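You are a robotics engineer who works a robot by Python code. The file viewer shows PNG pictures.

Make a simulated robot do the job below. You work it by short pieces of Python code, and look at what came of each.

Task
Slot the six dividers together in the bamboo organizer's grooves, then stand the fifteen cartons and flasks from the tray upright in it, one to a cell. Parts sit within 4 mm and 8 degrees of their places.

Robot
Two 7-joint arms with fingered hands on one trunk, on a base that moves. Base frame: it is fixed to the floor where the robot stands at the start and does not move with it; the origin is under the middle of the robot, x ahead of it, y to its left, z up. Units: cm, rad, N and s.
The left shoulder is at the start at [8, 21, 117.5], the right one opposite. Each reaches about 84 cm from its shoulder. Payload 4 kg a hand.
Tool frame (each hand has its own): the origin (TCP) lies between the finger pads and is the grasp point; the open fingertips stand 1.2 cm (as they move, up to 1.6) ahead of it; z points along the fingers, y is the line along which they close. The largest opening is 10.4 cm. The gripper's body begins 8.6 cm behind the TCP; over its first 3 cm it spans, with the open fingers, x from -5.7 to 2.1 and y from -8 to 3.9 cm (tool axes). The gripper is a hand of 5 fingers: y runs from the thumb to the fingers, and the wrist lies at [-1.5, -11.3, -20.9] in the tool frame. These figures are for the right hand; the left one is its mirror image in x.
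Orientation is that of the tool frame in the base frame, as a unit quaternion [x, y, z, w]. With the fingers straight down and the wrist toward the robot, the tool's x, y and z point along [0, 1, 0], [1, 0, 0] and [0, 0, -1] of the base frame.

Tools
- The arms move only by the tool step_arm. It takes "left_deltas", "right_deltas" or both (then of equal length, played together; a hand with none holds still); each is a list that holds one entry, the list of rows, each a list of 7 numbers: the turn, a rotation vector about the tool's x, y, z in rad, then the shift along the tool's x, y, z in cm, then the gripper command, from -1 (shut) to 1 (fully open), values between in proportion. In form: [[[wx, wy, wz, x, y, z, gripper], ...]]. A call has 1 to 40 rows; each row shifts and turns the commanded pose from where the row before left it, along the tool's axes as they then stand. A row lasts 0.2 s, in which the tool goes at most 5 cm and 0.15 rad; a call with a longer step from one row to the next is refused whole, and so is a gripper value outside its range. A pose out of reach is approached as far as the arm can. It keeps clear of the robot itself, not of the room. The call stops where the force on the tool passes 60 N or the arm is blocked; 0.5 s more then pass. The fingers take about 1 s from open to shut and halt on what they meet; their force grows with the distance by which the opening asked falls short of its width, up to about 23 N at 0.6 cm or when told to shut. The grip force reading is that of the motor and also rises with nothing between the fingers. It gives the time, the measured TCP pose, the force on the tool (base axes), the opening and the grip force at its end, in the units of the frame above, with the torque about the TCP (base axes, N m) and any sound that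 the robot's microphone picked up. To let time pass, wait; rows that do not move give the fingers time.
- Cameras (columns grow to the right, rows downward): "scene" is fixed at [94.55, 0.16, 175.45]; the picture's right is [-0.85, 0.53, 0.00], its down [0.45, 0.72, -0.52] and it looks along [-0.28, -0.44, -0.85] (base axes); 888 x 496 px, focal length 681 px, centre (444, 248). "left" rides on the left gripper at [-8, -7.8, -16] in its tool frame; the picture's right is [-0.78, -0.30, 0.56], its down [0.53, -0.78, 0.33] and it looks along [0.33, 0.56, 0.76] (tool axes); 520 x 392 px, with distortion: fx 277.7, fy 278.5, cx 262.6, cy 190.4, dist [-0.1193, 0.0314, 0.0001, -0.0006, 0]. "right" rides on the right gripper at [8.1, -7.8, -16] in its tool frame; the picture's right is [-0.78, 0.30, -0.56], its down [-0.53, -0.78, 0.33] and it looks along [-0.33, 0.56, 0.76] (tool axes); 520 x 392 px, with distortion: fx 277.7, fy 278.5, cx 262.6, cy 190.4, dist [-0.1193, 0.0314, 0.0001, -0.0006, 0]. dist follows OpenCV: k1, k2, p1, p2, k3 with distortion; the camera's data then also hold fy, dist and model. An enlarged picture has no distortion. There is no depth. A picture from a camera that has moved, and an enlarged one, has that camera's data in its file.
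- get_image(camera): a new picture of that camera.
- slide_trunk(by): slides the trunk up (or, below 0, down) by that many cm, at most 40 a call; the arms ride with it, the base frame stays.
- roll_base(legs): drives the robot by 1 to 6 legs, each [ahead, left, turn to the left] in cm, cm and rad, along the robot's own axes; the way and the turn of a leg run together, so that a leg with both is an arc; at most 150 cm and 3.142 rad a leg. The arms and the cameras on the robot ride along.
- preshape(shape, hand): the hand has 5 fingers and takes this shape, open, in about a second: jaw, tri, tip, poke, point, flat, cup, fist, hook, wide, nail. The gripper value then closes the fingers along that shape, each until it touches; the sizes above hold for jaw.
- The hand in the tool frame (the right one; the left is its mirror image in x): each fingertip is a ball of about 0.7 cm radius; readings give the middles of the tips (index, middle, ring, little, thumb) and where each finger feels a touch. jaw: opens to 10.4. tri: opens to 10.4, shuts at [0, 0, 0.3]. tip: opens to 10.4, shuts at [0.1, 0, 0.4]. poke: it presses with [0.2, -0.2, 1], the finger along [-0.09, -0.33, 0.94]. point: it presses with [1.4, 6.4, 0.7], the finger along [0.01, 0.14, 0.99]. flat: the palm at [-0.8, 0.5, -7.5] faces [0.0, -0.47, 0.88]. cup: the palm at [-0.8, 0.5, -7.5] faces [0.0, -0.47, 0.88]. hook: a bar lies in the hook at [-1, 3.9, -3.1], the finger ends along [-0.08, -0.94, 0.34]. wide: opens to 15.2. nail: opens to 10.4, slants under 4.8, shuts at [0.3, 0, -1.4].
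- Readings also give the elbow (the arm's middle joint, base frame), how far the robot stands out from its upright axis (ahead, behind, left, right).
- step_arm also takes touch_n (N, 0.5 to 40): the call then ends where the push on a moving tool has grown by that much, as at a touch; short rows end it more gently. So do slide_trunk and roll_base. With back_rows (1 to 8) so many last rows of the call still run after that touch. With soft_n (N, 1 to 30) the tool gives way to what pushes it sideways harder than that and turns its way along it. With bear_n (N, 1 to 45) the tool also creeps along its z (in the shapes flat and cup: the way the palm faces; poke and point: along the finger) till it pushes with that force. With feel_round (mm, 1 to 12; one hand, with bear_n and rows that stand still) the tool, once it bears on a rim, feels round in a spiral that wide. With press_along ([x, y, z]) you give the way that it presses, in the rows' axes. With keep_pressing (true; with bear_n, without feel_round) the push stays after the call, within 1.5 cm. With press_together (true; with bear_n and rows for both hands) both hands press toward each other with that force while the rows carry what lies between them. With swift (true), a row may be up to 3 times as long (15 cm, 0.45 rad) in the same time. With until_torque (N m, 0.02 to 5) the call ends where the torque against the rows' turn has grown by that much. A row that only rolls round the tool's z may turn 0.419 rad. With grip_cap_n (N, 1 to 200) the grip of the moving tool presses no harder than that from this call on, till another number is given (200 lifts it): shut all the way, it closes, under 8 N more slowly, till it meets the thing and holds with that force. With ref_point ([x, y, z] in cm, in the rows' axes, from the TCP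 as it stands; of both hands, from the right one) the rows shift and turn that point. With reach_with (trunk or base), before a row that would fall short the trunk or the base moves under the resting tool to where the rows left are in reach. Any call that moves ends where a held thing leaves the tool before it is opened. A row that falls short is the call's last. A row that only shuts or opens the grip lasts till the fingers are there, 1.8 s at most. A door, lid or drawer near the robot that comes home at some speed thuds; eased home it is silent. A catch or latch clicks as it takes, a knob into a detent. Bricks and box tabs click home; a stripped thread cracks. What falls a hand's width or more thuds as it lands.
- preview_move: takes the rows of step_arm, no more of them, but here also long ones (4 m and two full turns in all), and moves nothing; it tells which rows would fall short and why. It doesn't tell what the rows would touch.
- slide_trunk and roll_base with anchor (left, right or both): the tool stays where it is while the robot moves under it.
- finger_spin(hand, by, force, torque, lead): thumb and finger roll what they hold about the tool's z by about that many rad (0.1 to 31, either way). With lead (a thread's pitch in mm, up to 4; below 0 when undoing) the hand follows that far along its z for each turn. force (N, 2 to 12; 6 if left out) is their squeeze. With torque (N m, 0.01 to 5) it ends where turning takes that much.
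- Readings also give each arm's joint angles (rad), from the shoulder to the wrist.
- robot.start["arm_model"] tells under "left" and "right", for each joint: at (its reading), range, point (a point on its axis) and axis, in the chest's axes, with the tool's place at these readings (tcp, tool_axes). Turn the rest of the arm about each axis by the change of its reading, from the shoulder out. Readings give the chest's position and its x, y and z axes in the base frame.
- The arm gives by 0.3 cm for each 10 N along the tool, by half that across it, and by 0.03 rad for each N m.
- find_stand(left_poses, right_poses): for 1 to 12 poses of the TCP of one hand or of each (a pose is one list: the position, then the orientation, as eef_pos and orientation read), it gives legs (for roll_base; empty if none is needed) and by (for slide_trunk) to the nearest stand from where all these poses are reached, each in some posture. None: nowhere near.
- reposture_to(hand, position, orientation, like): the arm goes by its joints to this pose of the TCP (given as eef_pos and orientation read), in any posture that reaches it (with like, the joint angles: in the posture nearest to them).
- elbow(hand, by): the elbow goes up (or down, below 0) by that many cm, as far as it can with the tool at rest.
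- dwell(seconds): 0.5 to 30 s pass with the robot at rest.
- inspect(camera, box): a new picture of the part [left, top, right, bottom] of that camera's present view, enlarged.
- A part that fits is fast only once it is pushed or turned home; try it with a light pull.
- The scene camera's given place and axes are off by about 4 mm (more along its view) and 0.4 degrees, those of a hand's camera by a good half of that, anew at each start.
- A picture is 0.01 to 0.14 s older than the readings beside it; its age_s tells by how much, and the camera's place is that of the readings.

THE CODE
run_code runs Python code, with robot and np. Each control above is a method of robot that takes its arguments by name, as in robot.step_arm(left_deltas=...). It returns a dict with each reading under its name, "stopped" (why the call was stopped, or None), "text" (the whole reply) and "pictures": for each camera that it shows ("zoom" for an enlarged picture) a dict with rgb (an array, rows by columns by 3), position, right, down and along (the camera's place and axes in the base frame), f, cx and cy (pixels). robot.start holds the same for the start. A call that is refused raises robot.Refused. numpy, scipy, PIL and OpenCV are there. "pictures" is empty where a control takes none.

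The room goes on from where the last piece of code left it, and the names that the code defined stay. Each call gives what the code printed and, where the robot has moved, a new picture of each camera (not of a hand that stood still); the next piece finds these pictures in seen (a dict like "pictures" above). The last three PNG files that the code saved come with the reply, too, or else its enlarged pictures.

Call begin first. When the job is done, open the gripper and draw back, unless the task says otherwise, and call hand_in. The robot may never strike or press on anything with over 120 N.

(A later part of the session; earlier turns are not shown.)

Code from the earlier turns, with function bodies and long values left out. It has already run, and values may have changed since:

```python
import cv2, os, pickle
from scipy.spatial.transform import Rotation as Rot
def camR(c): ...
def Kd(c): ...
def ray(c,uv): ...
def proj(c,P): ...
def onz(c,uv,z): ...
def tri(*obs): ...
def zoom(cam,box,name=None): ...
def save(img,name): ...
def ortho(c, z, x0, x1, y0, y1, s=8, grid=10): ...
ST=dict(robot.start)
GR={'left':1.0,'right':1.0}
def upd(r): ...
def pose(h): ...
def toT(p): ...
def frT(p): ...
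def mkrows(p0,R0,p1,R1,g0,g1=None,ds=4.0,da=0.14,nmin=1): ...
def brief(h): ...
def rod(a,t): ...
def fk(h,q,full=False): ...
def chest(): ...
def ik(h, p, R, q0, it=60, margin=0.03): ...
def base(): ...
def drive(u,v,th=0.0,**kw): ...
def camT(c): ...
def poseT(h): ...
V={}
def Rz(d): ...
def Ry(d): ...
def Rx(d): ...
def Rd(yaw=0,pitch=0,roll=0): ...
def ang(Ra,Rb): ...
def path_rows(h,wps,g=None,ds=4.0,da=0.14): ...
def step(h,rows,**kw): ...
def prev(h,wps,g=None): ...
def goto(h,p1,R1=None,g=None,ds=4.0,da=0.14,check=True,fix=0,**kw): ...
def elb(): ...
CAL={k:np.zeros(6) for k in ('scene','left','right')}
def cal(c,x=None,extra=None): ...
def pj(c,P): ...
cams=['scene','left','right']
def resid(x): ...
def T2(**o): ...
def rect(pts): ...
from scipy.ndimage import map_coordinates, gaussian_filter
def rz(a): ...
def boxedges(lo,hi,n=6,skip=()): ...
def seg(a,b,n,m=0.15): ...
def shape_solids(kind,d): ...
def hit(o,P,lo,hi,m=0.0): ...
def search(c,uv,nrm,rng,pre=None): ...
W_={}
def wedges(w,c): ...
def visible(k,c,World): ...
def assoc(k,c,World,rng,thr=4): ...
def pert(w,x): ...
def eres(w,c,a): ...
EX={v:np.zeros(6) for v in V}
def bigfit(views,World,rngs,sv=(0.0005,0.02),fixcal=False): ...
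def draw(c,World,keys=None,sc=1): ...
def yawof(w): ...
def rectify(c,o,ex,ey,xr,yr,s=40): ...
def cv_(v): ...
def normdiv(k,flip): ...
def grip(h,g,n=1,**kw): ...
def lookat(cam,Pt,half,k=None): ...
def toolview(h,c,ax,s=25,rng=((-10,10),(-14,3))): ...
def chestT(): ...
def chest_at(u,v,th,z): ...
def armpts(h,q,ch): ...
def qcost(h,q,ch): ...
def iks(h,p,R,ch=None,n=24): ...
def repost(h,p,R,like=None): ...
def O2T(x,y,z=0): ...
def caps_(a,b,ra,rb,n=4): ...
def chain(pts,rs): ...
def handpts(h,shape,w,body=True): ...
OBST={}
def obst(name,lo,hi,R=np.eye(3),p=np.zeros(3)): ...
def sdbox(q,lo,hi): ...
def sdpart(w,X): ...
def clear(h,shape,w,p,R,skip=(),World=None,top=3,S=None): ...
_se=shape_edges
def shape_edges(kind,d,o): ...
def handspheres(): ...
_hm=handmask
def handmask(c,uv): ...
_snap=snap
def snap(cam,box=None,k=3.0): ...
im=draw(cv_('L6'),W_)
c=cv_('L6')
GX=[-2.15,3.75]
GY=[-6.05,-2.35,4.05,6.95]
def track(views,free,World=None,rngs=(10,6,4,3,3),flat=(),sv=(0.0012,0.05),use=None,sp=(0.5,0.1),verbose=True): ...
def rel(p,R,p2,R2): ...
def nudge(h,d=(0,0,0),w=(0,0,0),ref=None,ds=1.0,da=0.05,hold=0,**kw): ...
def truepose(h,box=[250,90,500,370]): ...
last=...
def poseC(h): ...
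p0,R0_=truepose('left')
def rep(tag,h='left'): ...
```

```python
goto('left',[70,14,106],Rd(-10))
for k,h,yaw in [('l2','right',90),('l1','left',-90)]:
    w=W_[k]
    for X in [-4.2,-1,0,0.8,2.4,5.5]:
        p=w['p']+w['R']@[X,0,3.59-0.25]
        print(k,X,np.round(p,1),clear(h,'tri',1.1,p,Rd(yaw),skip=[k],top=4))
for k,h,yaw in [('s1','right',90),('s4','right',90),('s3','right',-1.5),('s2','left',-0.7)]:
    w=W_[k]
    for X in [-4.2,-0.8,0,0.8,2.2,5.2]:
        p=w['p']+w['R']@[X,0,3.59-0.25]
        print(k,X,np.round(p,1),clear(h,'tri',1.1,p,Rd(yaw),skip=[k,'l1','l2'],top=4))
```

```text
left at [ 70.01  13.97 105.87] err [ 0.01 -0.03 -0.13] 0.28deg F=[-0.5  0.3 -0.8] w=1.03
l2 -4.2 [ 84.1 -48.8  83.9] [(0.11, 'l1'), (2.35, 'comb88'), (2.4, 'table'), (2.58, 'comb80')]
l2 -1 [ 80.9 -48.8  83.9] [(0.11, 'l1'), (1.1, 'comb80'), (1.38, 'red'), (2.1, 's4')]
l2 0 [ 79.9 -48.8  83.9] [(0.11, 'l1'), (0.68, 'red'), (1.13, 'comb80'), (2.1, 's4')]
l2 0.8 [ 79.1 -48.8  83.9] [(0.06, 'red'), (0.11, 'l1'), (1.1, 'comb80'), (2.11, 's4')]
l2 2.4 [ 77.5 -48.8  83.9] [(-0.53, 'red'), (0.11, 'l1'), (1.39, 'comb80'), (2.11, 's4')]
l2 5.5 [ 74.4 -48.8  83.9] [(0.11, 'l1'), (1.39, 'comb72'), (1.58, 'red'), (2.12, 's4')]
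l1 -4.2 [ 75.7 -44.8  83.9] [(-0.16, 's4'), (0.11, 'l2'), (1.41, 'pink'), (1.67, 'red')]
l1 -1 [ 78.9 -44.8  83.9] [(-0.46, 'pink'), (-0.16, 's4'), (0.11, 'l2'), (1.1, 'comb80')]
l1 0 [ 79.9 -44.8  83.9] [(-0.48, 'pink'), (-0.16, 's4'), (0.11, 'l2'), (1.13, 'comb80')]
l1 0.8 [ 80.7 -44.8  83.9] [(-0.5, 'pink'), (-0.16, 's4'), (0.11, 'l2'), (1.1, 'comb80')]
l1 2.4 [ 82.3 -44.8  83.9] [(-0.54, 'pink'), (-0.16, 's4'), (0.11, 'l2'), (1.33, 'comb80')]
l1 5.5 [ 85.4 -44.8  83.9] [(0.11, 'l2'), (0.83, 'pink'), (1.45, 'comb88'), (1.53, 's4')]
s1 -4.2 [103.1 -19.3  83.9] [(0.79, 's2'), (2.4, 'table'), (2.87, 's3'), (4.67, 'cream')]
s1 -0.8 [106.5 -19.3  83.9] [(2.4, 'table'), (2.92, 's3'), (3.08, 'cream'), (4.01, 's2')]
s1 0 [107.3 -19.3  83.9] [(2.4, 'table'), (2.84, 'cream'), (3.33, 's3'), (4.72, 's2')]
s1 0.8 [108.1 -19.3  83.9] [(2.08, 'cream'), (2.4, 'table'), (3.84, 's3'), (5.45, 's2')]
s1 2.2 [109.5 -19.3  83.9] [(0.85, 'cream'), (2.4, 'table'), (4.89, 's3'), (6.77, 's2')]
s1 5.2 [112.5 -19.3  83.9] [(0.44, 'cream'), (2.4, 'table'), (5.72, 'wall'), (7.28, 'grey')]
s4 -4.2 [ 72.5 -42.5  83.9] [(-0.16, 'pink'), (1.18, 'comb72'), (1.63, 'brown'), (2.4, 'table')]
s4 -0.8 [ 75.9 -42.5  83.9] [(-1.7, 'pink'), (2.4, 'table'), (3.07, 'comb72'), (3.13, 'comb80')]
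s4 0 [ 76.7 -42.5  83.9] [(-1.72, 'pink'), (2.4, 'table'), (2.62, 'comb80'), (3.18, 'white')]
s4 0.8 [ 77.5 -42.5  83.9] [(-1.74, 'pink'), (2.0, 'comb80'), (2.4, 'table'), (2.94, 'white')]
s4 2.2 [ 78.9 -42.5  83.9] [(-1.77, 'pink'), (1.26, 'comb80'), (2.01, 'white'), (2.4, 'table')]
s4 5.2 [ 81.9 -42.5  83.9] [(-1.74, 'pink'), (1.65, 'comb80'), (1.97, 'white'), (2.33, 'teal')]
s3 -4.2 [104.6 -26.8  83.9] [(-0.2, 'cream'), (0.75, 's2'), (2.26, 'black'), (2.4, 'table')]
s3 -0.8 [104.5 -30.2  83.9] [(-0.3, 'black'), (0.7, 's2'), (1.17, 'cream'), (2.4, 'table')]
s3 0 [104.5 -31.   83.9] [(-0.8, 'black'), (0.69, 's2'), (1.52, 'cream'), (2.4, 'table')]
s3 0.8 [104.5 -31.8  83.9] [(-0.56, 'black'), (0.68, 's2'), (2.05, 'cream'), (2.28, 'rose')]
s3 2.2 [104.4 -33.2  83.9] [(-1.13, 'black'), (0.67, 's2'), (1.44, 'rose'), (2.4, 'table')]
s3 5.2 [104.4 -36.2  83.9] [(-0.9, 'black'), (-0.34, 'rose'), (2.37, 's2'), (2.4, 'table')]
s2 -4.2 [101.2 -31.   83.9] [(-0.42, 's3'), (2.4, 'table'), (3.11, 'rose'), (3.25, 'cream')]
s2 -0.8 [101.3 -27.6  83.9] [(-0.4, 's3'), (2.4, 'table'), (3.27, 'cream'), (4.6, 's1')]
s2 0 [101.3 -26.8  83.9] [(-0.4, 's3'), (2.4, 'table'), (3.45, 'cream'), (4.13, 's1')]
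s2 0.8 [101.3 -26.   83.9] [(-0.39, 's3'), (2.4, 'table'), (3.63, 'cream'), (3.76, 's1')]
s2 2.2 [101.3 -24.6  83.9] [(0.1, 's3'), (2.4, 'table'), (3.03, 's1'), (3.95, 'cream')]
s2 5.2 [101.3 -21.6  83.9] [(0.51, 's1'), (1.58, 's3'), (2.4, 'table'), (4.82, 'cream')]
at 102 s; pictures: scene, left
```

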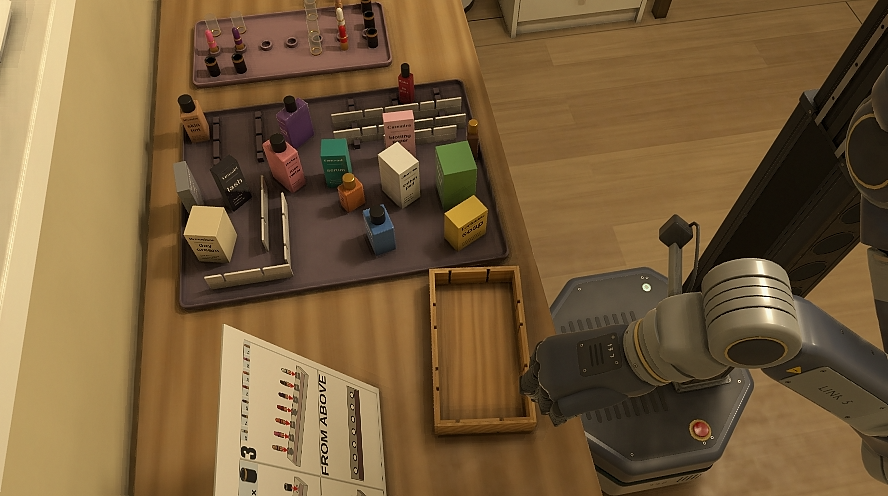

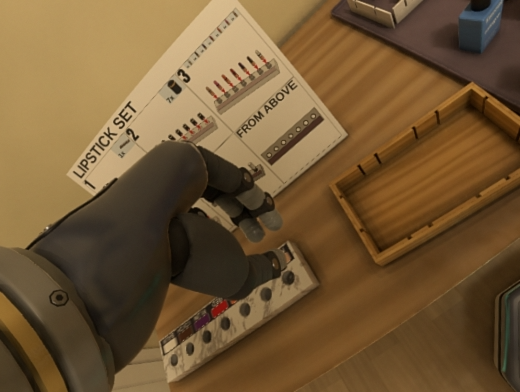

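```python
def setw(h,w,n=None,hold=4,**kw):
    g1=float(np.clip(w/5.2-1,-1,1)); g0=GR[h]; n=n or max(1,int(np.ceil(abs(g1-g0)/0.25)))
    rows=[[0,0,0,0,0,0,float(g0+(g1-g0)*(i+1)/n)] for i in range(n)]+[[0,0,0,0,0,0,g1]]*hold
    r=step(h,rows,**kw); print('setw',h,'w=%.2f f=%.1f'%(ST[h+'_gripper_width'],ST[h+'_grip_force']),ST[h+'_fingertips']); return r
def shape(h,s):
    upd(robot.preshape(shape=s,hand=h)); GR[h]=1.0
def boxof(cam,pts,m=12):
    c=camT(robot.get_image(camera=cam)['pictures'][cam]); uv=proj(c,np.array(pts)); return [uv[:,0].min()-m,uv[:,1].min()-m,uv[:,0].max()+m,uv[:,1].max()+m]
def corners(k,World=None):
    w=(World or W_)[k]; d=w['d']; H=d[3] if w['kind']=='flask' else d[2]
    return np.array([[a*d[0]/2,b*d[1]/2,c*H] for a in(-1,1) for b in(-1,1) for c in(0,1)])@w['R'].T+w['p']
def ownview(h,k=2.6):
    return snap(h,[200,70,520,392] if h=='left' else [0,70,320,392],k)
shape('right','tri'); setw('right',1.2)
w=W_['l2']; pg=w['p']+w['R']@[-0.5,0,3.59-0.25]+[0,-0.05,0]; Rg=Rd(yawof(w)-90+360)
for m,q,e in iks('right',pg,Rg)[:4]: print(round(m,2),q,e)
goto('right',pg+[0,0,16],Rg); print(elb(),ST['right_joint angles'])
print(prev('right',[(pg,Rg)]))
goto('right',pg+[0,0,5],Rg,ds=2.5); print(elb(),ST['right_joint angles'])
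c=track([ownview('right')],[],rngs=(6,4,3))[0]; print(rel(*poseT('right'),*c['tool'])); save(draw(c,W_),'a.png')
```

```text
setw right w=1.19 f=0.0 [[0.89, 1.21, 0.43], [-0.82, 1.33, 0.43], [-2.47, -0.65, -5.5], [-3.6, -0.79, -6.16], [-0.01, -1.36, 0.32]]
0.6 [ 0.861  1.119 -1.679  0.635  2.031 -1.33  -1.954] [ 54.432 -57.7   116.756]
0.6 [ 0.848  1.174 -1.847  0.634  2.212 -1.282 -1.986] [ 55.292 -58.047 118.584]
0.47 [ 0.804  0.915 -0.999  0.634  1.377 -1.538 -1.927] [ 53.141 -53.687 110.519]
0.39 [ 0.734  0.854 -0.706  0.634  1.128 -1.615 -1.953] [ 53.478 -51.325 108.798]
right at [ 80.34 -49.04 100.12] err [-0.09 -0.23  0.2 ] 0.42deg F=[ 0.2  0.6 -0.5] w=1.18
{'left': array([ 37.,  28., 108.]), 'right': array([ 54., -55., 112.])} [0.852, 0.995, -0.733, 1.033, 1.288, -1.902, -1.588]
every row is in reach
right at [ 80.61 -48.41  88.72] err [ 0.18  0.4  -0.2 ] 0.32deg F=[-0.3  0.2 -0.4] w=1.18
{'left': array([ 37.,  28., 109.]), 'right': array([ 52., -53., 109.])} [0.81, 0.878, -0.801, 0.824, 1.211, -1.689, -1.801]
(array([0.18 , 0.135, 0.057]), array([ 0.05, -0.05,  0.04]))
at 113 s; pictures: scene, right, a.png
```

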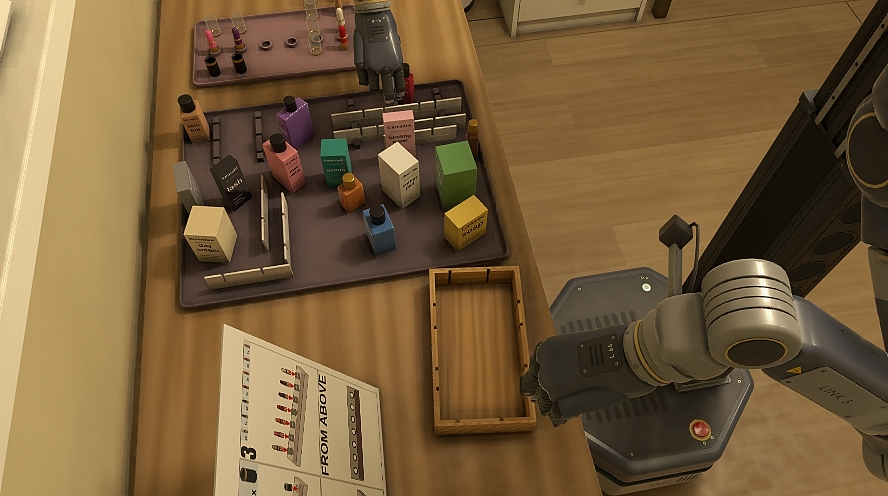

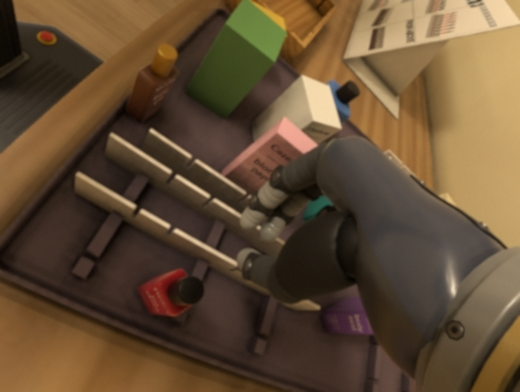

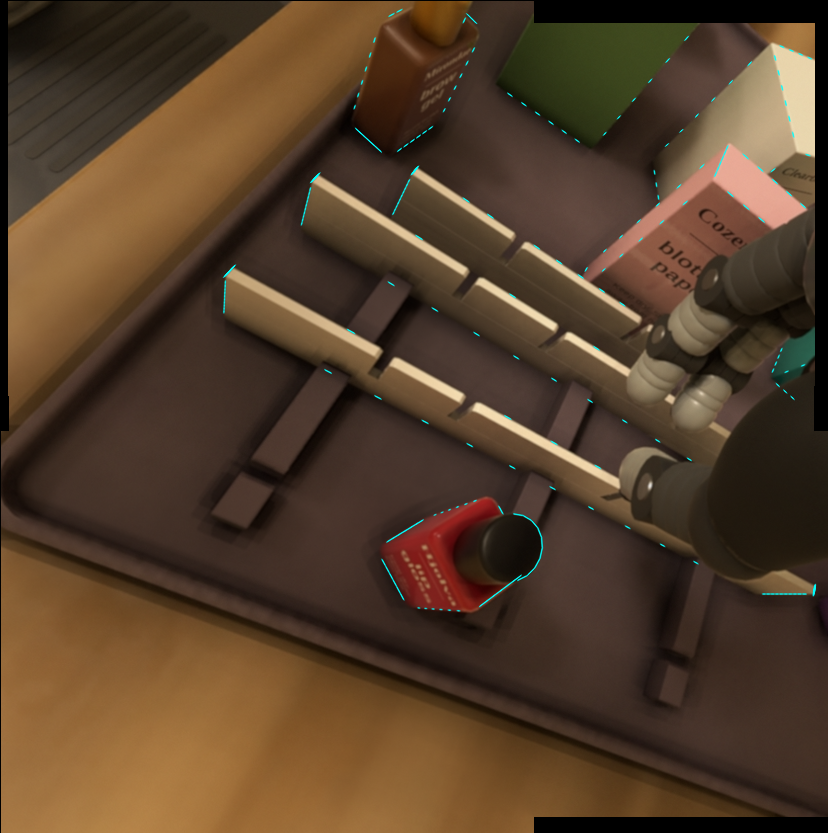

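```python
def tpose(h,k=2.0):
    c=track([ownview(h,k)],[],rngs=(6,4,3))[0]; LAST[h]=c; return c['tool']
LAST={}
def servo(h,p,R,tol=0.08,tola=0.5,n=6,tolz=0.15,ds=1.0):
    for i in range(n+1):
        pt,Rt=tpose(h); d=np.asarray(p)-pt; w=Rot.from_matrix(R@Rt.T).as_rotvec()
        ok=np.linalg.norm(d[:2])<tol and abs(d[2])<tolz and np.degrees(np.linalg.norm(w))<tola
        if ok or i==n: break
        gn=1.0 if i==0 else 0.7
        nudge(h,d*gn,w*gn,ds=ds)
    print('servo',h,i,'err',np.round(-d,2),np.round(-np.degrees(w),2)); return ok
servo('right',pg+[0,0,1.6],Rg)
r=nudge('right',(0,0,-1.6),ds=0.4,hold=2,touch_n=2.5)
print(rel(pg,Rg,*tpose('right')),ST['right_contact_force'],ST.get('right_mean force'))
save(draw(LAST['right'],W_),'a.png'); save(lookat('scene',pg,5)['rgb'],'b.png')
```

```text
servo right 5 err [-0.01  0.05  0.03] [-0.19 -0.26  0.17]
(array([-0.094,  0.07 ,  0.088]), array([-0.07, -0.2 ,  0.11])) [0.1, 0.6, 0.0] [0.1, 0.49, -0.09]
at 117 s; pictures: scene, right, a.png, b.png
```

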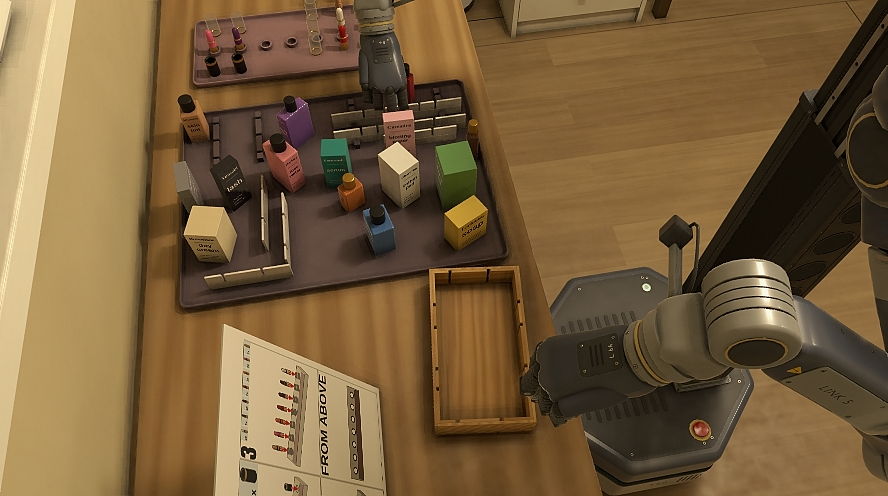

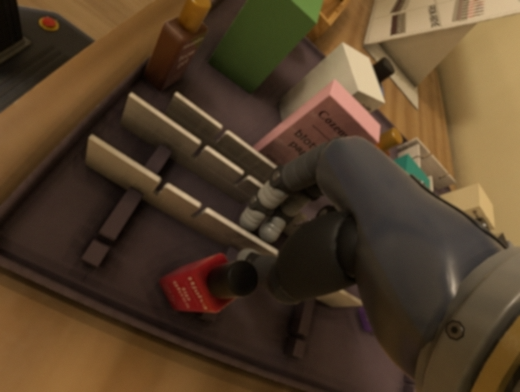

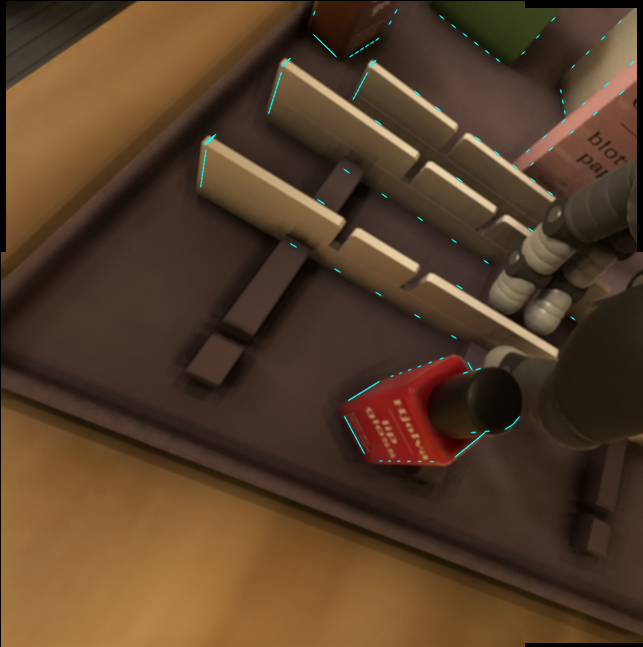

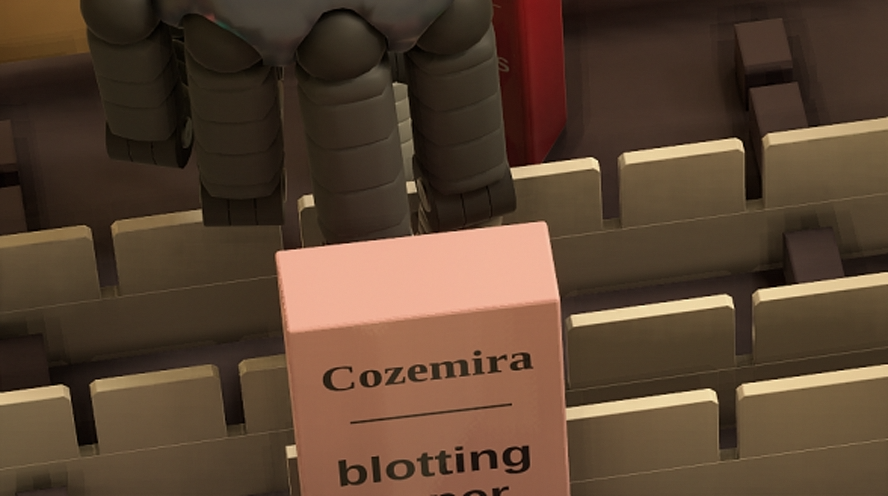

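```python
r=step('right',[[0,0,0,0,0,0,-1.0]]*5,grip_cap_n=7); print(r['text'])
vs=[ownview('right'),snap('scene',[325,70,475,154],5.9)]
cs=track(vs,['l2']); save(draw(cs[0],W_),'a.png'); save(draw(cs[1],W_),'b.png')
```

```text
time_s: 119.3
left_eef_pos: [70.15, -13.52, 105.88]
left_orientation: [0.874, 0.485, 0.0, 0.001]
left_contact_force: [0.2, -0.3, 0.6]
left_mean force: [-0.13, 0.11, -0.05]
left_torque: [-0.02, -0.02, 0.01]
left_gripper_width: 1.03
left_grip_force: 0.1
left_shape: tri
left_fingertips: [[-0.92, 1.29, 0.4], [0.88, 1.31, 0.4], [2.55, -0.73, -5.58], [3.6, -0.78, -6.17], [-0.04, -1.32, 0.33]]
left_joint angles: [1.55, 0.82, -1.274, 2.201, 0.911, -1.543, 0.155]
left_elbow: [44.81, 11.46, 108.89]
right_eef_pos: [55.82, -75.48, 83.9]
right_orientation: [0.19, 0.982, -0.001, 0.001]
right_contact_force: [-0.4, -0.3, -0.1]
right_mean force: [0.11, 0.17, 0.25]
right_torque: [0.04, -0.01, 0.01]
right_gripper_width: 0.05
right_grip_force: 6.4
right_shape: tri
right_fingertips: [[0.8, 0.6, 0.42], [-0.77, 0.57, 0.4], [-2.5, -0.63, -6.23], [-3.5, -0.82, -6.89], [-0.02, -0.72, 0.35]]
right_touch: [[0.8, 0.15, 0.41], [-0.84, 0.04, 0.35], -, -, [0.0, -0.26, 0.33]]
right_joint angles: [0.777, 0.852, -0.796, 0.679, 1.189, -1.599, -1.93]
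right_elbow: [29.25, -68.34, 108.86]
right joints allow a turn about the tool's z of: [4.712, -0.873]
trunk travel left (down, up): [-67.1, 16.9]
robot x, y, heading: [22.09, -25.93, -0.388]
stands out: [56.1, 27.0, 49.9, 50.7]
chest position: [22.69, -25.5, 129.62]
chest axes: [[0.9254, -0.3791, -0.0021], [0.3791, 0.9254, 0.0001], [0.002, -0.0009, 1.0]]
  fit l2 right:25/25 scene:48/48 moved [-0.01 -0.06  0.02] [-0.6  0.2 -0. ] sd 0.013 0.21deg
at 119 s; pictures: scene, right, a.png, b.png
```

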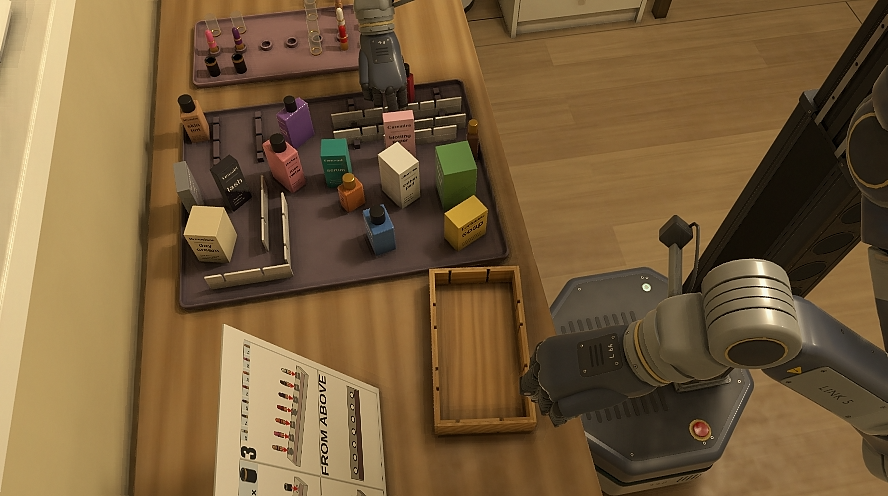

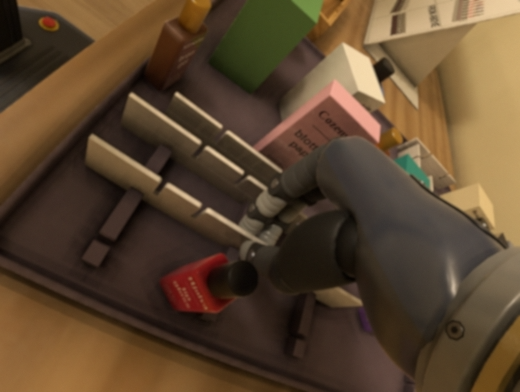

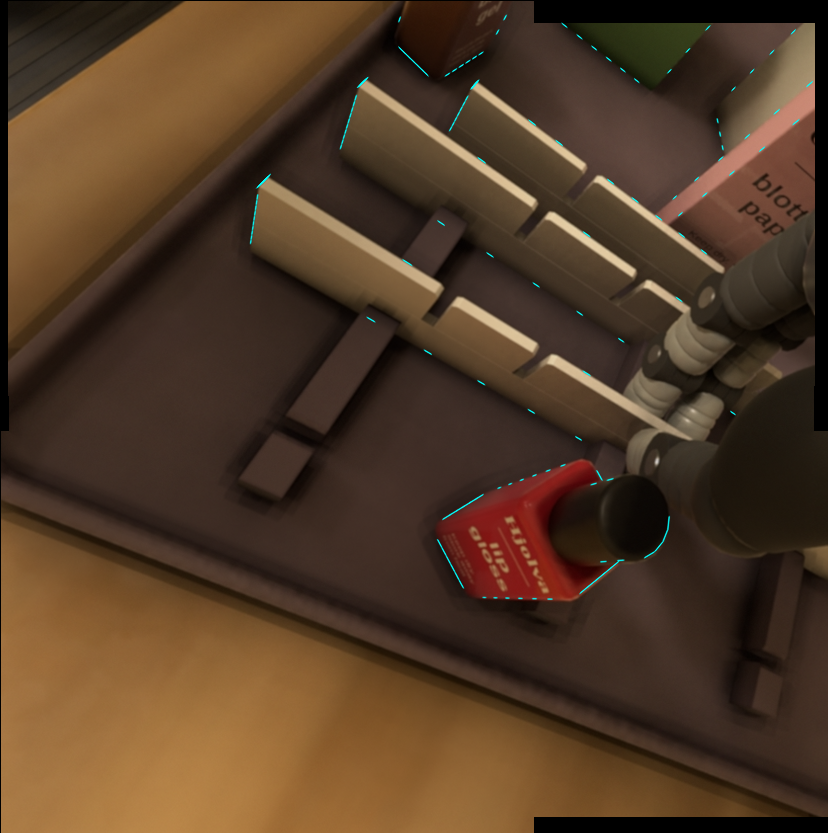

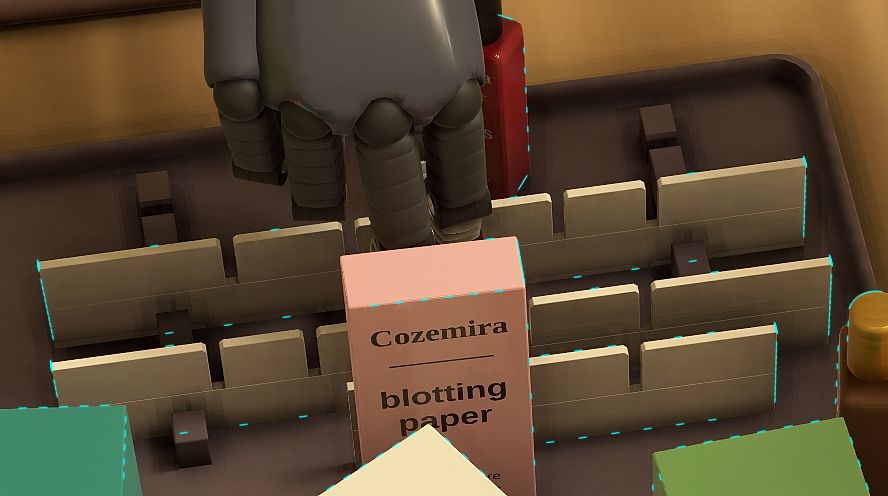

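```python
_se2=shape_edges
def shape_edges(kind,d,o):
    if kind!='div': return _se2(kind,d,o)
    L,th,H=d[:3]; sl=list(d[3:]); Ps=[];Ts=[];Ok=[]
    def add(a,b,n,v,m=0.1): q,tt=seg(a,b,n,m); Ps.append(q);Ts.append(tt);Ok.append(np.full(n,bool(v)))
    def sil(pt,n1,n2):
        v=o-np.array(pt); v=v/np.linalg.norm(v); a=v@n1; b=v@n2; return a*b<0 and max(a,b)>0.08
    e=[-L/2]+sl+[L/2]
    for s in (-1,1):
        y=s*th/2; ny=np.array([0,s,0])
        for i in range(len(e)-1):
            a,b=e[i]+0.4,e[i+1]-0.4; add((a,y,H),(b,y,H),max(3,int((b-a)/0.55)),sil(((a+b)/2,y,H),ny,np.array([0,0,1])),0.02)
        add((-L/2+.3,y,0),(L/2-.3,y,0),int(round(L/0.6)),sil((0,y,0),ny,np.array([0,0,-1])),0.0)
        for t in (-1,1):
            add((t*L/2,y,0),(t*L/2,y,H),8,sil((t*L/2,y,H/2),ny,np.array([t,0,0])))
            for g in sl: add((g+t*0.175,y,H/2+0.2),(g+t*0.175,y,H-0.3),3,(o[1]-y)*s>0.15*np.linalg.norm(o-[g,y,H]) and t*(o[0]-g)>0)
    for t in (-1,1):
        for z,nz in ((0,-1),(H,1)): add((t*L/2,-th/2,z),(t*L/2,th/2,z),1,sil((t*L/2,0,z),np.array([t,0,0]),np.array([0,0,nz])))
    return np.concatenate(Ps),np.concatenate(Ts),np.concatenate(Ok)
HELD={}
def attach(h,k,tool=None):
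    p,R=tool or poseT(h); w=W_[k]; HELD[h]=(k,R.T@(w['p']-p),R.T@w['R'])
def sync(h=None):
    for hh in ([h] if h else HELD):
        k,pr,Rr=HELD[hh]; p,R=poseT(hh); W_[k]=dict(W_[k],p=p+R@pr,R=R@Rr)
def inhand(h):
    k,pr,Rr=HELD[h]; Rn=np.round(Rr); w=Rot.from_matrix(Rr@Rn.T).as_rotvec() if abs(np.linalg.det(Rn)-1)<0.1 else np.full(3,np.nan)
    print('  in hand',k,np.round(pr,2),'off-axis deg',np.round(np.degrees(w),1))
def sceneview(keys,k=5.0,m=8):
    return snap('scene',boxof('scene',np.concatenate([corners(x) for x in keys]),m),k)
def measure(h,others=(),scene=True,rngs=(12,8,5,3,3),flat=(),extra=(),k=2.6,show=True):
    sync(); key=HELD[h][0]; vs=[ownview(h,k)]+([sceneview([key]+list(others))] if scene else [])+list(extra)
    cs=track(vs,[key]+list(others),rngs=rngs,flat=flat); attach(h,key,cs[0]['tool']); inhand(h); LAST[h]=cs[0]; LAST['all']=cs
    if show:
        for c,f in zip(cs,'abc'): save(draw(c,W_),f+'.png')
    return cs
attach('right','l2',cs[0]['tool']); inhand('right')
nudge('right',(0,0,2.0),ds=0.3,hold=3); print(ST['right_mean force'],ST['right_touch'],ST['right_gripper_width'])
measure('right')
```

```text
in hand l2 [ 0.51 -0.17  3.31] off-axis deg [0.5 0.5 0.2]
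[0.06, -0.1, 0.05] [[0.85, 0.08, 0.43], [-0.82, 0.07, 0.28], None, None, [-0.03, -0.18, 0.28]] 0.03
  fit l2 right:51/51 scene:82/82 moved [ 0.27  0.17 -0.02] [-1.7 -2.1 -0.5] sd 0.006 0.09deg
  in hand l2 [ 0.51 -0.16  3.33] off-axis deg [ 2.2 -1.5  0.7]
at 121 s; pictures: scene, right, a.png, b.png
```

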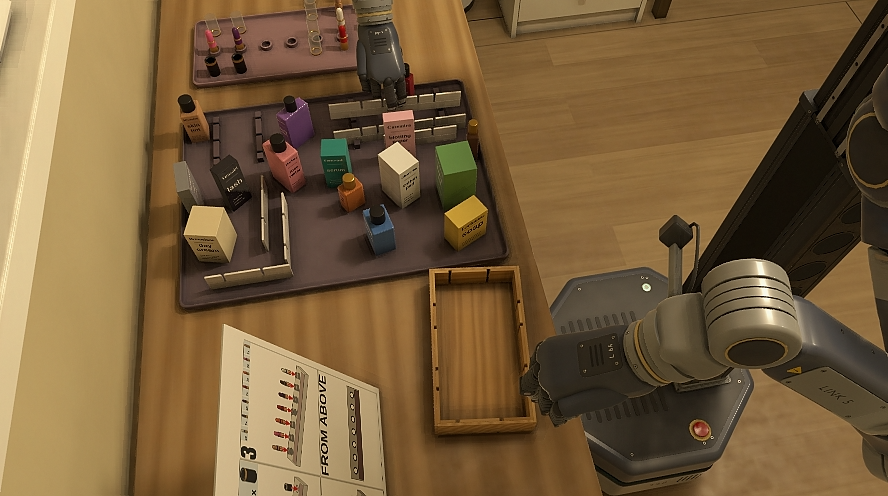

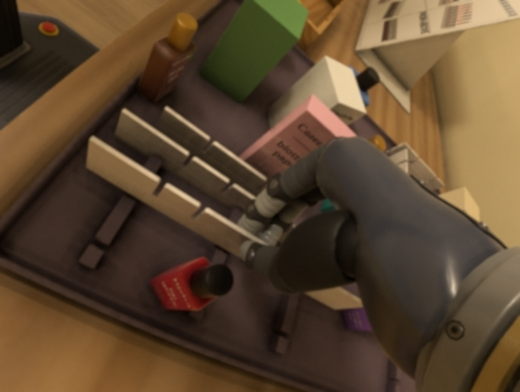

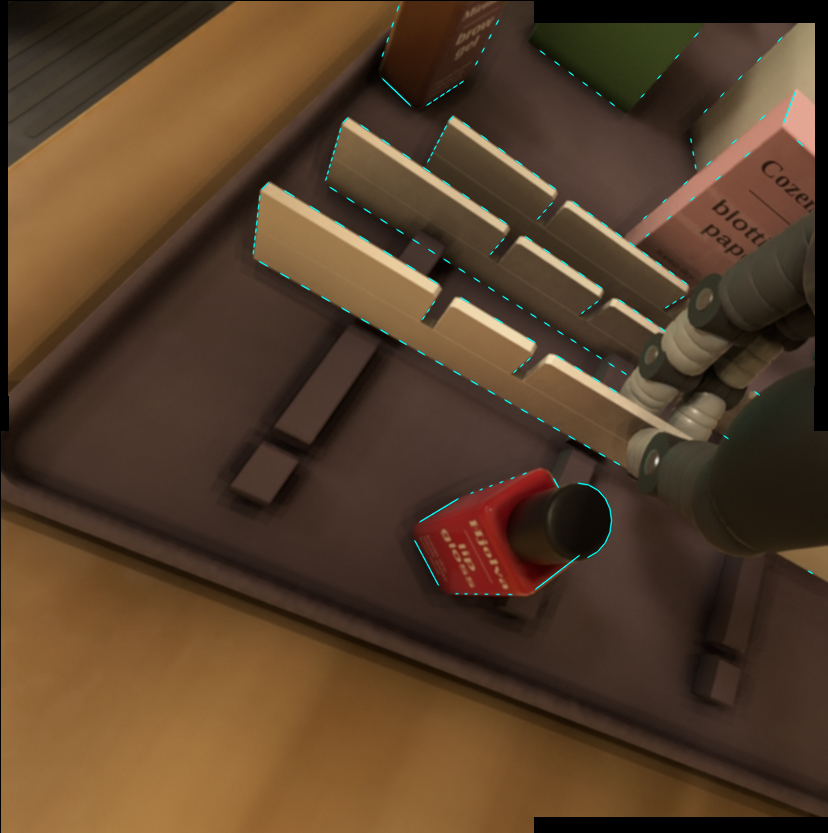

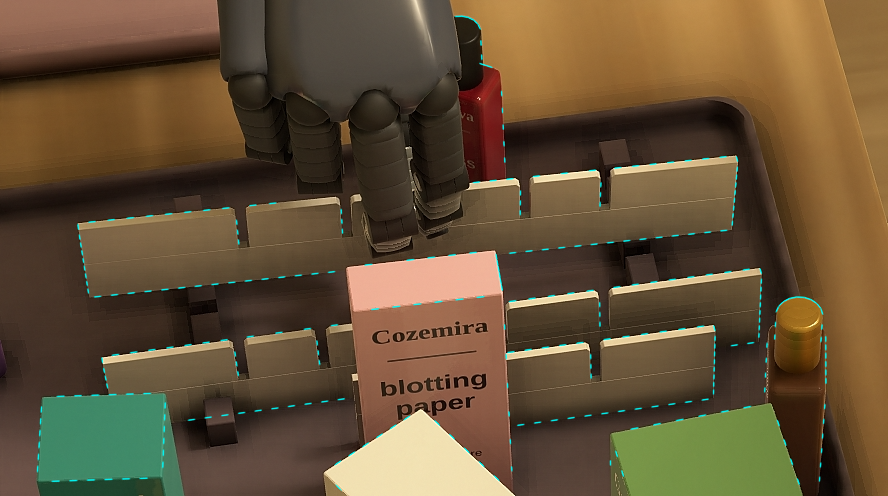

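```python
nudge('right',(0,0,15),ds=1.5,hold=2); print(ST['right_touch'])
def target_div(k,g,dz=0):
    o=W_['org']
    if k[0]=='l': return o['p']+o['R']@[GX[g],0,o['d'][2]+dz], o['R']@rz(np.pi/2)
    return o['p']+o['R']@[0,GY[g],o['d'][2]+3.59+dz], o['R']@Rx(180)
def toolfor(h,pp,RR):
    k,pr,Rr=HELD[h]; R=RR@Rr.T; return pp-R@pr,R
pt,Rt=toolfor('right',*target_div('l2',1,1.0)); print(pt)
for v in (-15,-5,5):
    o=iks('right',pt,Rt,chest_at(30.5,v,0,129.5)); print(v,[(round(m,2),np.round(e)) for m,q,e in o[:3]])
print(prev('right',[(np.array([80,-48,102]),None),(pt+[0,0,14],Rt),(pt,Rt)]))
for dz in (0,-1,-2,-2.5,-3,-3.6):
    print(dz,[clear('right','tri',w,*toolfor('right',*target_div('l2',g,dz)),skip=['l2'],top=1) for g in (0,1) for w in (0.05,1.0)])
```

```text
[[0.9, 0.2, 0.46], [-0.93, 0.11, 0.45], None, None, [0.0, -0.23, 0.4]]
[78.316 -2.811 88.665]
-15 [(np.float64(0.74), array([ 45., -23., 103.])), (np.float64(0.74), array([ 45., -24., 103.])), (np.float64(0.73), array([ 45., -24., 103.]))]
-5 [(np.float64(0.75), array([ 42., -19., 100.])), (np.float64(0.73), array([ 43., -20., 100.])), (np.float64(0.7), array([ 44., -22., 100.]))]
5 [(np.float64(0.81), array([ 39., -13., 100.])), (np.float64(0.77), array([ 40., -16., 100.])), (np.float64(0.77), array([ 41., -16., 100.]))]
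every row is in reach
0 [[(3.68, 'org')], [(3.33, 'org')], [(2.59, 'org')], [(2.41, 'org')]]
-1 [[(3.07, 'org')], [(2.66, 'org')], [(1.74, 'org')], [(1.5, 'org')]]
-2 [[(2.6, 'org')], [(2.16, 'org')], [(0.87, 'org')], [(0.65, 'org')]]
-2.5 [[(2.37, 'org')], [(1.93, 'org')], [(0.43, 'org')], [(0.2, 'org')]]
-3 [[(2.15, 'org')], [(1.7, 'org')], [(-0.0, 'org')], [(-0.16, 'org')]]
-3.6 [[(1.87, 'org')], [(1.41, 'org')], [(-0.44, 'org')], [(-0.72, 'org')]]
at 124 s; pictures: scene, right
```

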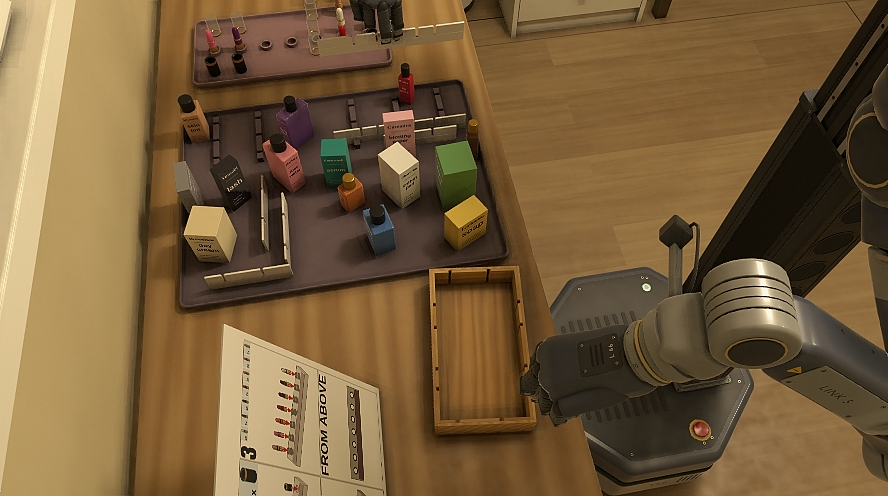

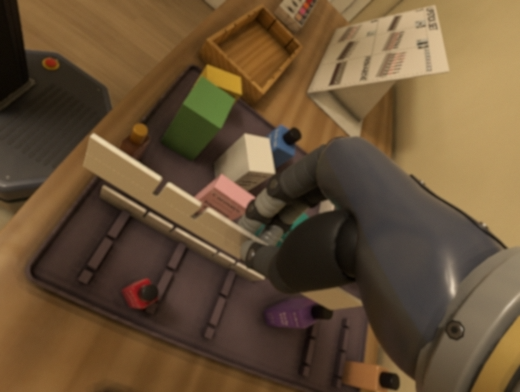

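```python
goto('left',[70,30,104],Rd(-30)); print(elb())
goto('right',pt+[0,0,13],Rt,ds=2.0,da=0.07); print(elb(),ST['right_touch'])
cs=measure('right',rngs=(20,12,8,5,3,3))
```

```text
left at [ 69.99  29.98 103.98] err [-0.01 -0.02 -0.02] 0.40deg F=[ 0.   0.2 -0.6] w=1.03
{'left': array([ 35.,  30., 112.]), 'right': array([ 53., -56., 113.])}
right at [ 78.36  -2.68 101.71] err [0.05 0.13 0.05] 0.40deg F=[-0.5 -0.1 -1.2] w=0.08
{'left': array([ 35.,  30., 112.]), 'right': array([ 60., -30., 110.])} [[0.78, 0.13, 0.26], [-0.92, 0.14, 0.31], None, None, [-0.14, -0.26, 0.25]]
  fit l2 right:34/39 scene:1/5 moved [-0.14 -0.   -0.  ] [-2.6  3.  -0.9] sd 0.032 0.20deg
  in hand l2 [ 0.47 -0.26  3.36] off-axis deg [ 4.7 -4.5  1.4]
at 132 s; pictures: scene, right, left, a.png, b.png
```

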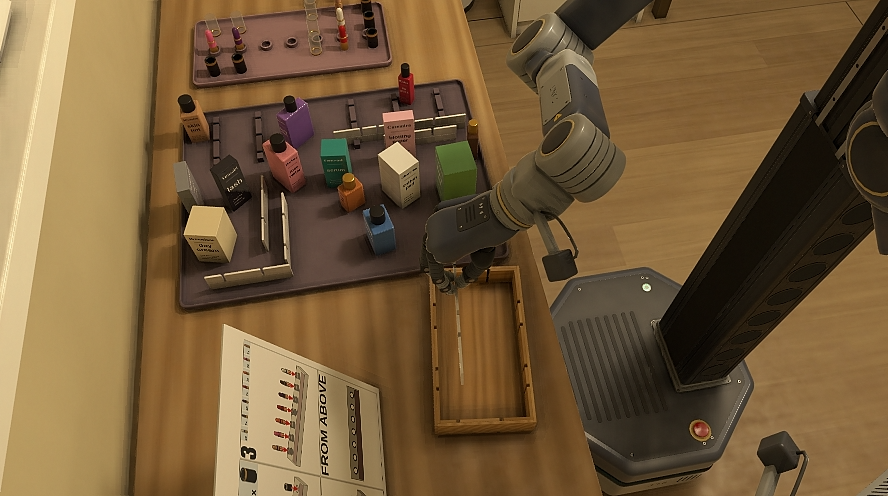

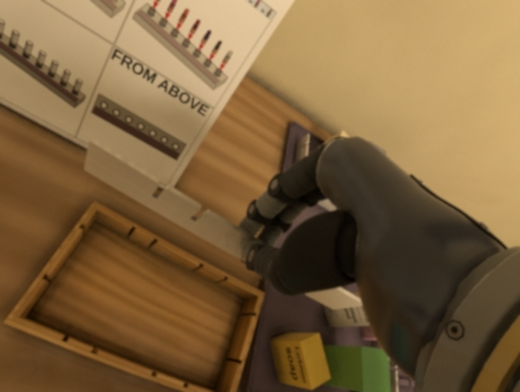

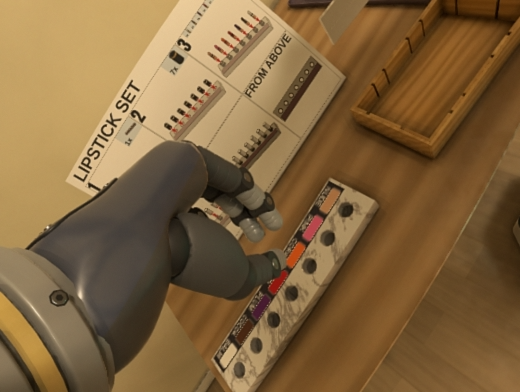

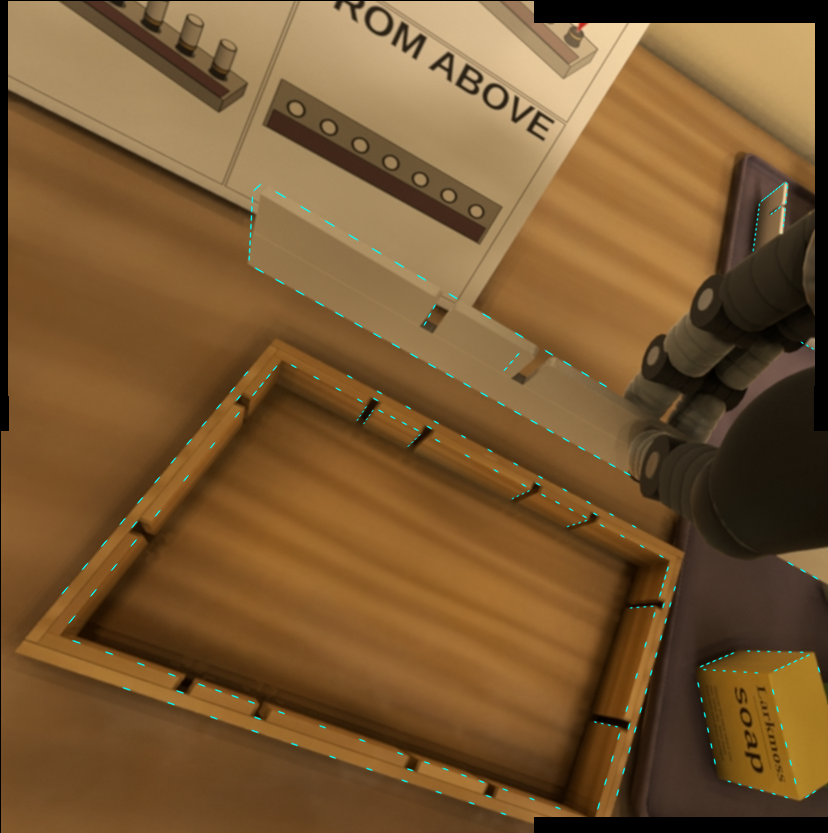

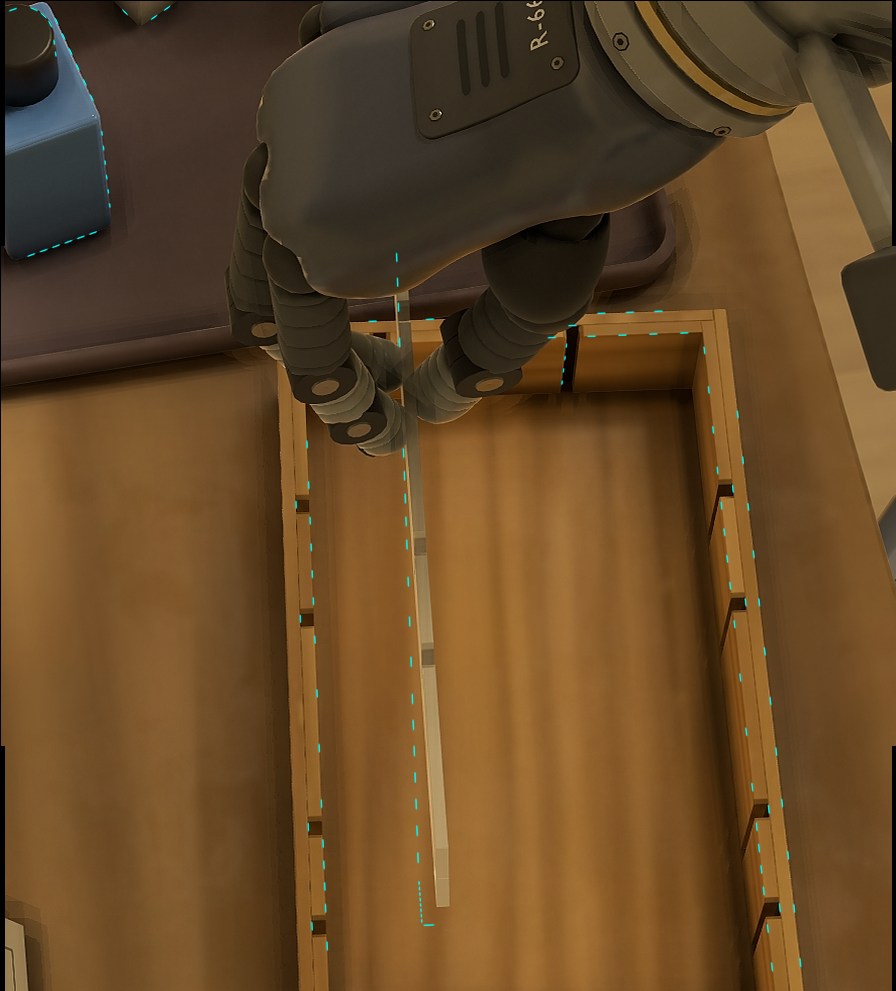

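```python
def setheld(h,tool):
    k,pr,Rr=HELD[h]; p,R=tool; W_[k]=dict(W_[k],p=p+R@pr,R=R@Rr)
def measure(h,others=(),scene=True,rngs=(7,5,3,3),flat=(),extra=(),k=2.6,show=True,sp=(0.3,0.05)):
    sync(); key=HELD[h][0]; ov=ownview(h,k)
    c=track([ov],[],rngs=(12,8,5,3),use=[x for x in W_ if x not in [v[0] for v in HELD.values()]],sv=(0.002,0.15))[0]
    setheld(h,c['tool']); ov=rebase(ov,c)
    vs=[ov]+([sceneview([key]+list(others))] if scene else [])+list(extra)
    cs=track(vs,[key]+list(others),rngs=rngs,flat=flat,sp=sp); attach(h,key,cs[0]['tool']); inhand(h); LAST[h]=cs[0]; LAST['all']=cs
    if show:
        for c,f in zip(cs,'abc'): save(draw(c,W_),f+'.png')
    return cs
def rebase(v,c):
    """raw view whose calibrated pose equals c's"""
    x=CAL[v['cam']]; R=camR(c)@Rot.from_rotvec(x[:3]).as_matrix().T; d=dict(v)
    d['right'],d['down'],d['along']=R[:,0],R[:,1],R[:,2]; d['position']=c['position']-R@x[3:]; d['pose']=dict(v['pose']); d['pose'][v['cam']]=c['tool']; return d
def tpose(h,k=2.0):
    sync(); c=track([ownview(h,k)],[],rngs=(10,6,4,3),sv=(0.002,0.15),use=[x for x in W_ if x not in [v[0] for v in HELD.values()]])[0]; LAST[h]=c
    if h in HELD: setheld(h,c['tool'])
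    return c['tool']
Rn=np.round(HELD['right'][2]); HELD['right']=('l2',np.array([0.51,-0.16,3.33]),Rot.from_rotvec(np.radians([2.2,-1.5,0.7])).as_matrix()@Rn)
cs=measure('right')
```

```text
fit l2 right:33/39 scene:3/6 moved [-0.17 -0.04  0.13] [-3.   2.6 -0.9] sd 0.033 0.23deg
  in hand l2 [ 0.45 -0.32  3.19] off-axis deg [ 4.4 -4.8  1.6]
at 132 s; pictures: a.png, b.png
```

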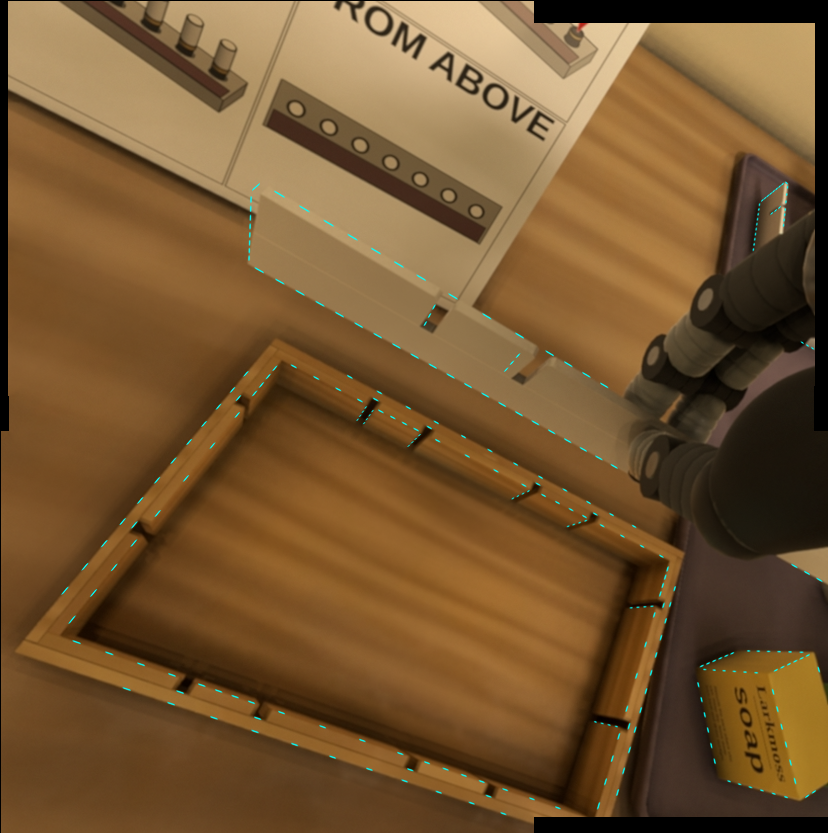

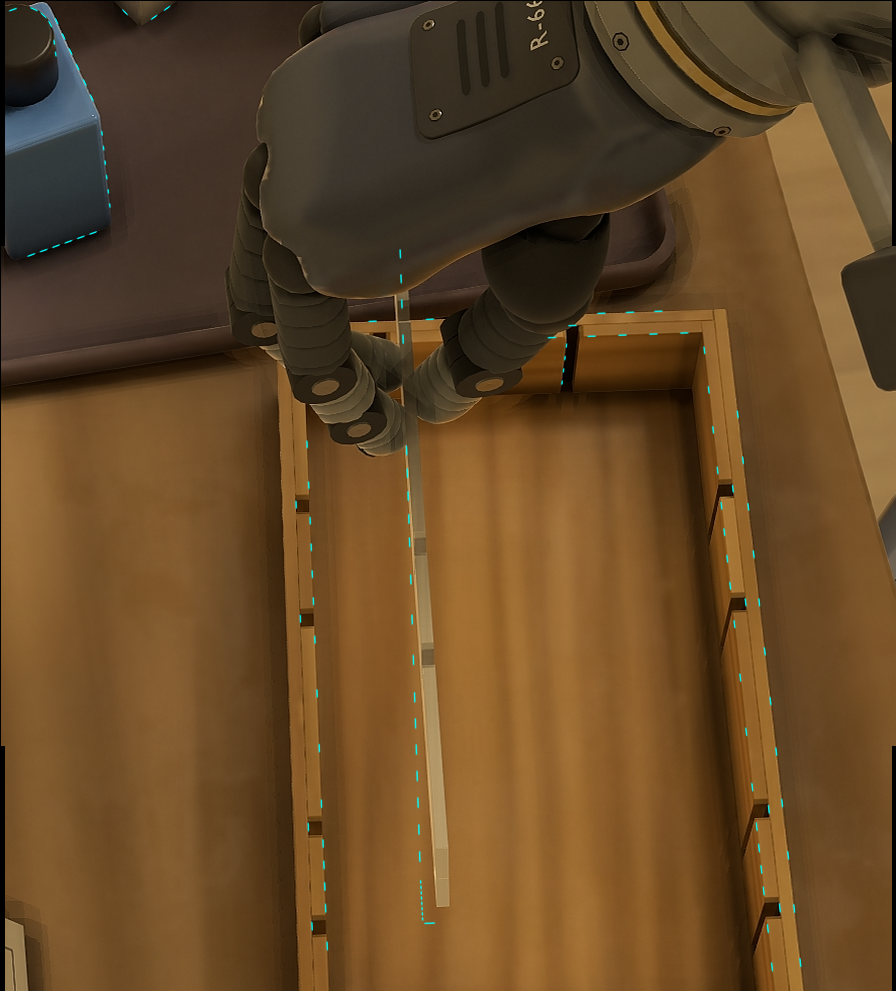

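```python
HELD['right']=('l2',np.array([0.51,-0.16,3.33]),Rot.from_rotvec(np.radians([2.2,-1.5,0.7])).as_matrix()@Rn)
print(rel(*poseT('right'),*cs[0]['tool']))
setheld('right',cs[0]['tool'])
lv=snap('left',[260,0,520,200],2)
cl=track([lv],[],use=['org','s1','s2','blue'],sv=(0.002,0.15))[0]
save(draw(cs[0],W_),'a.png'); save(draw(cs[1],W_),'b.png'); save(draw(cl,W_,sc=2),'c.png')
```

```text
(array([-0.022,  0.027,  0.034]), array([ 0.01,  0.12, -0.14]))
at 132 s; pictures: a.png, b.png, c.png
```

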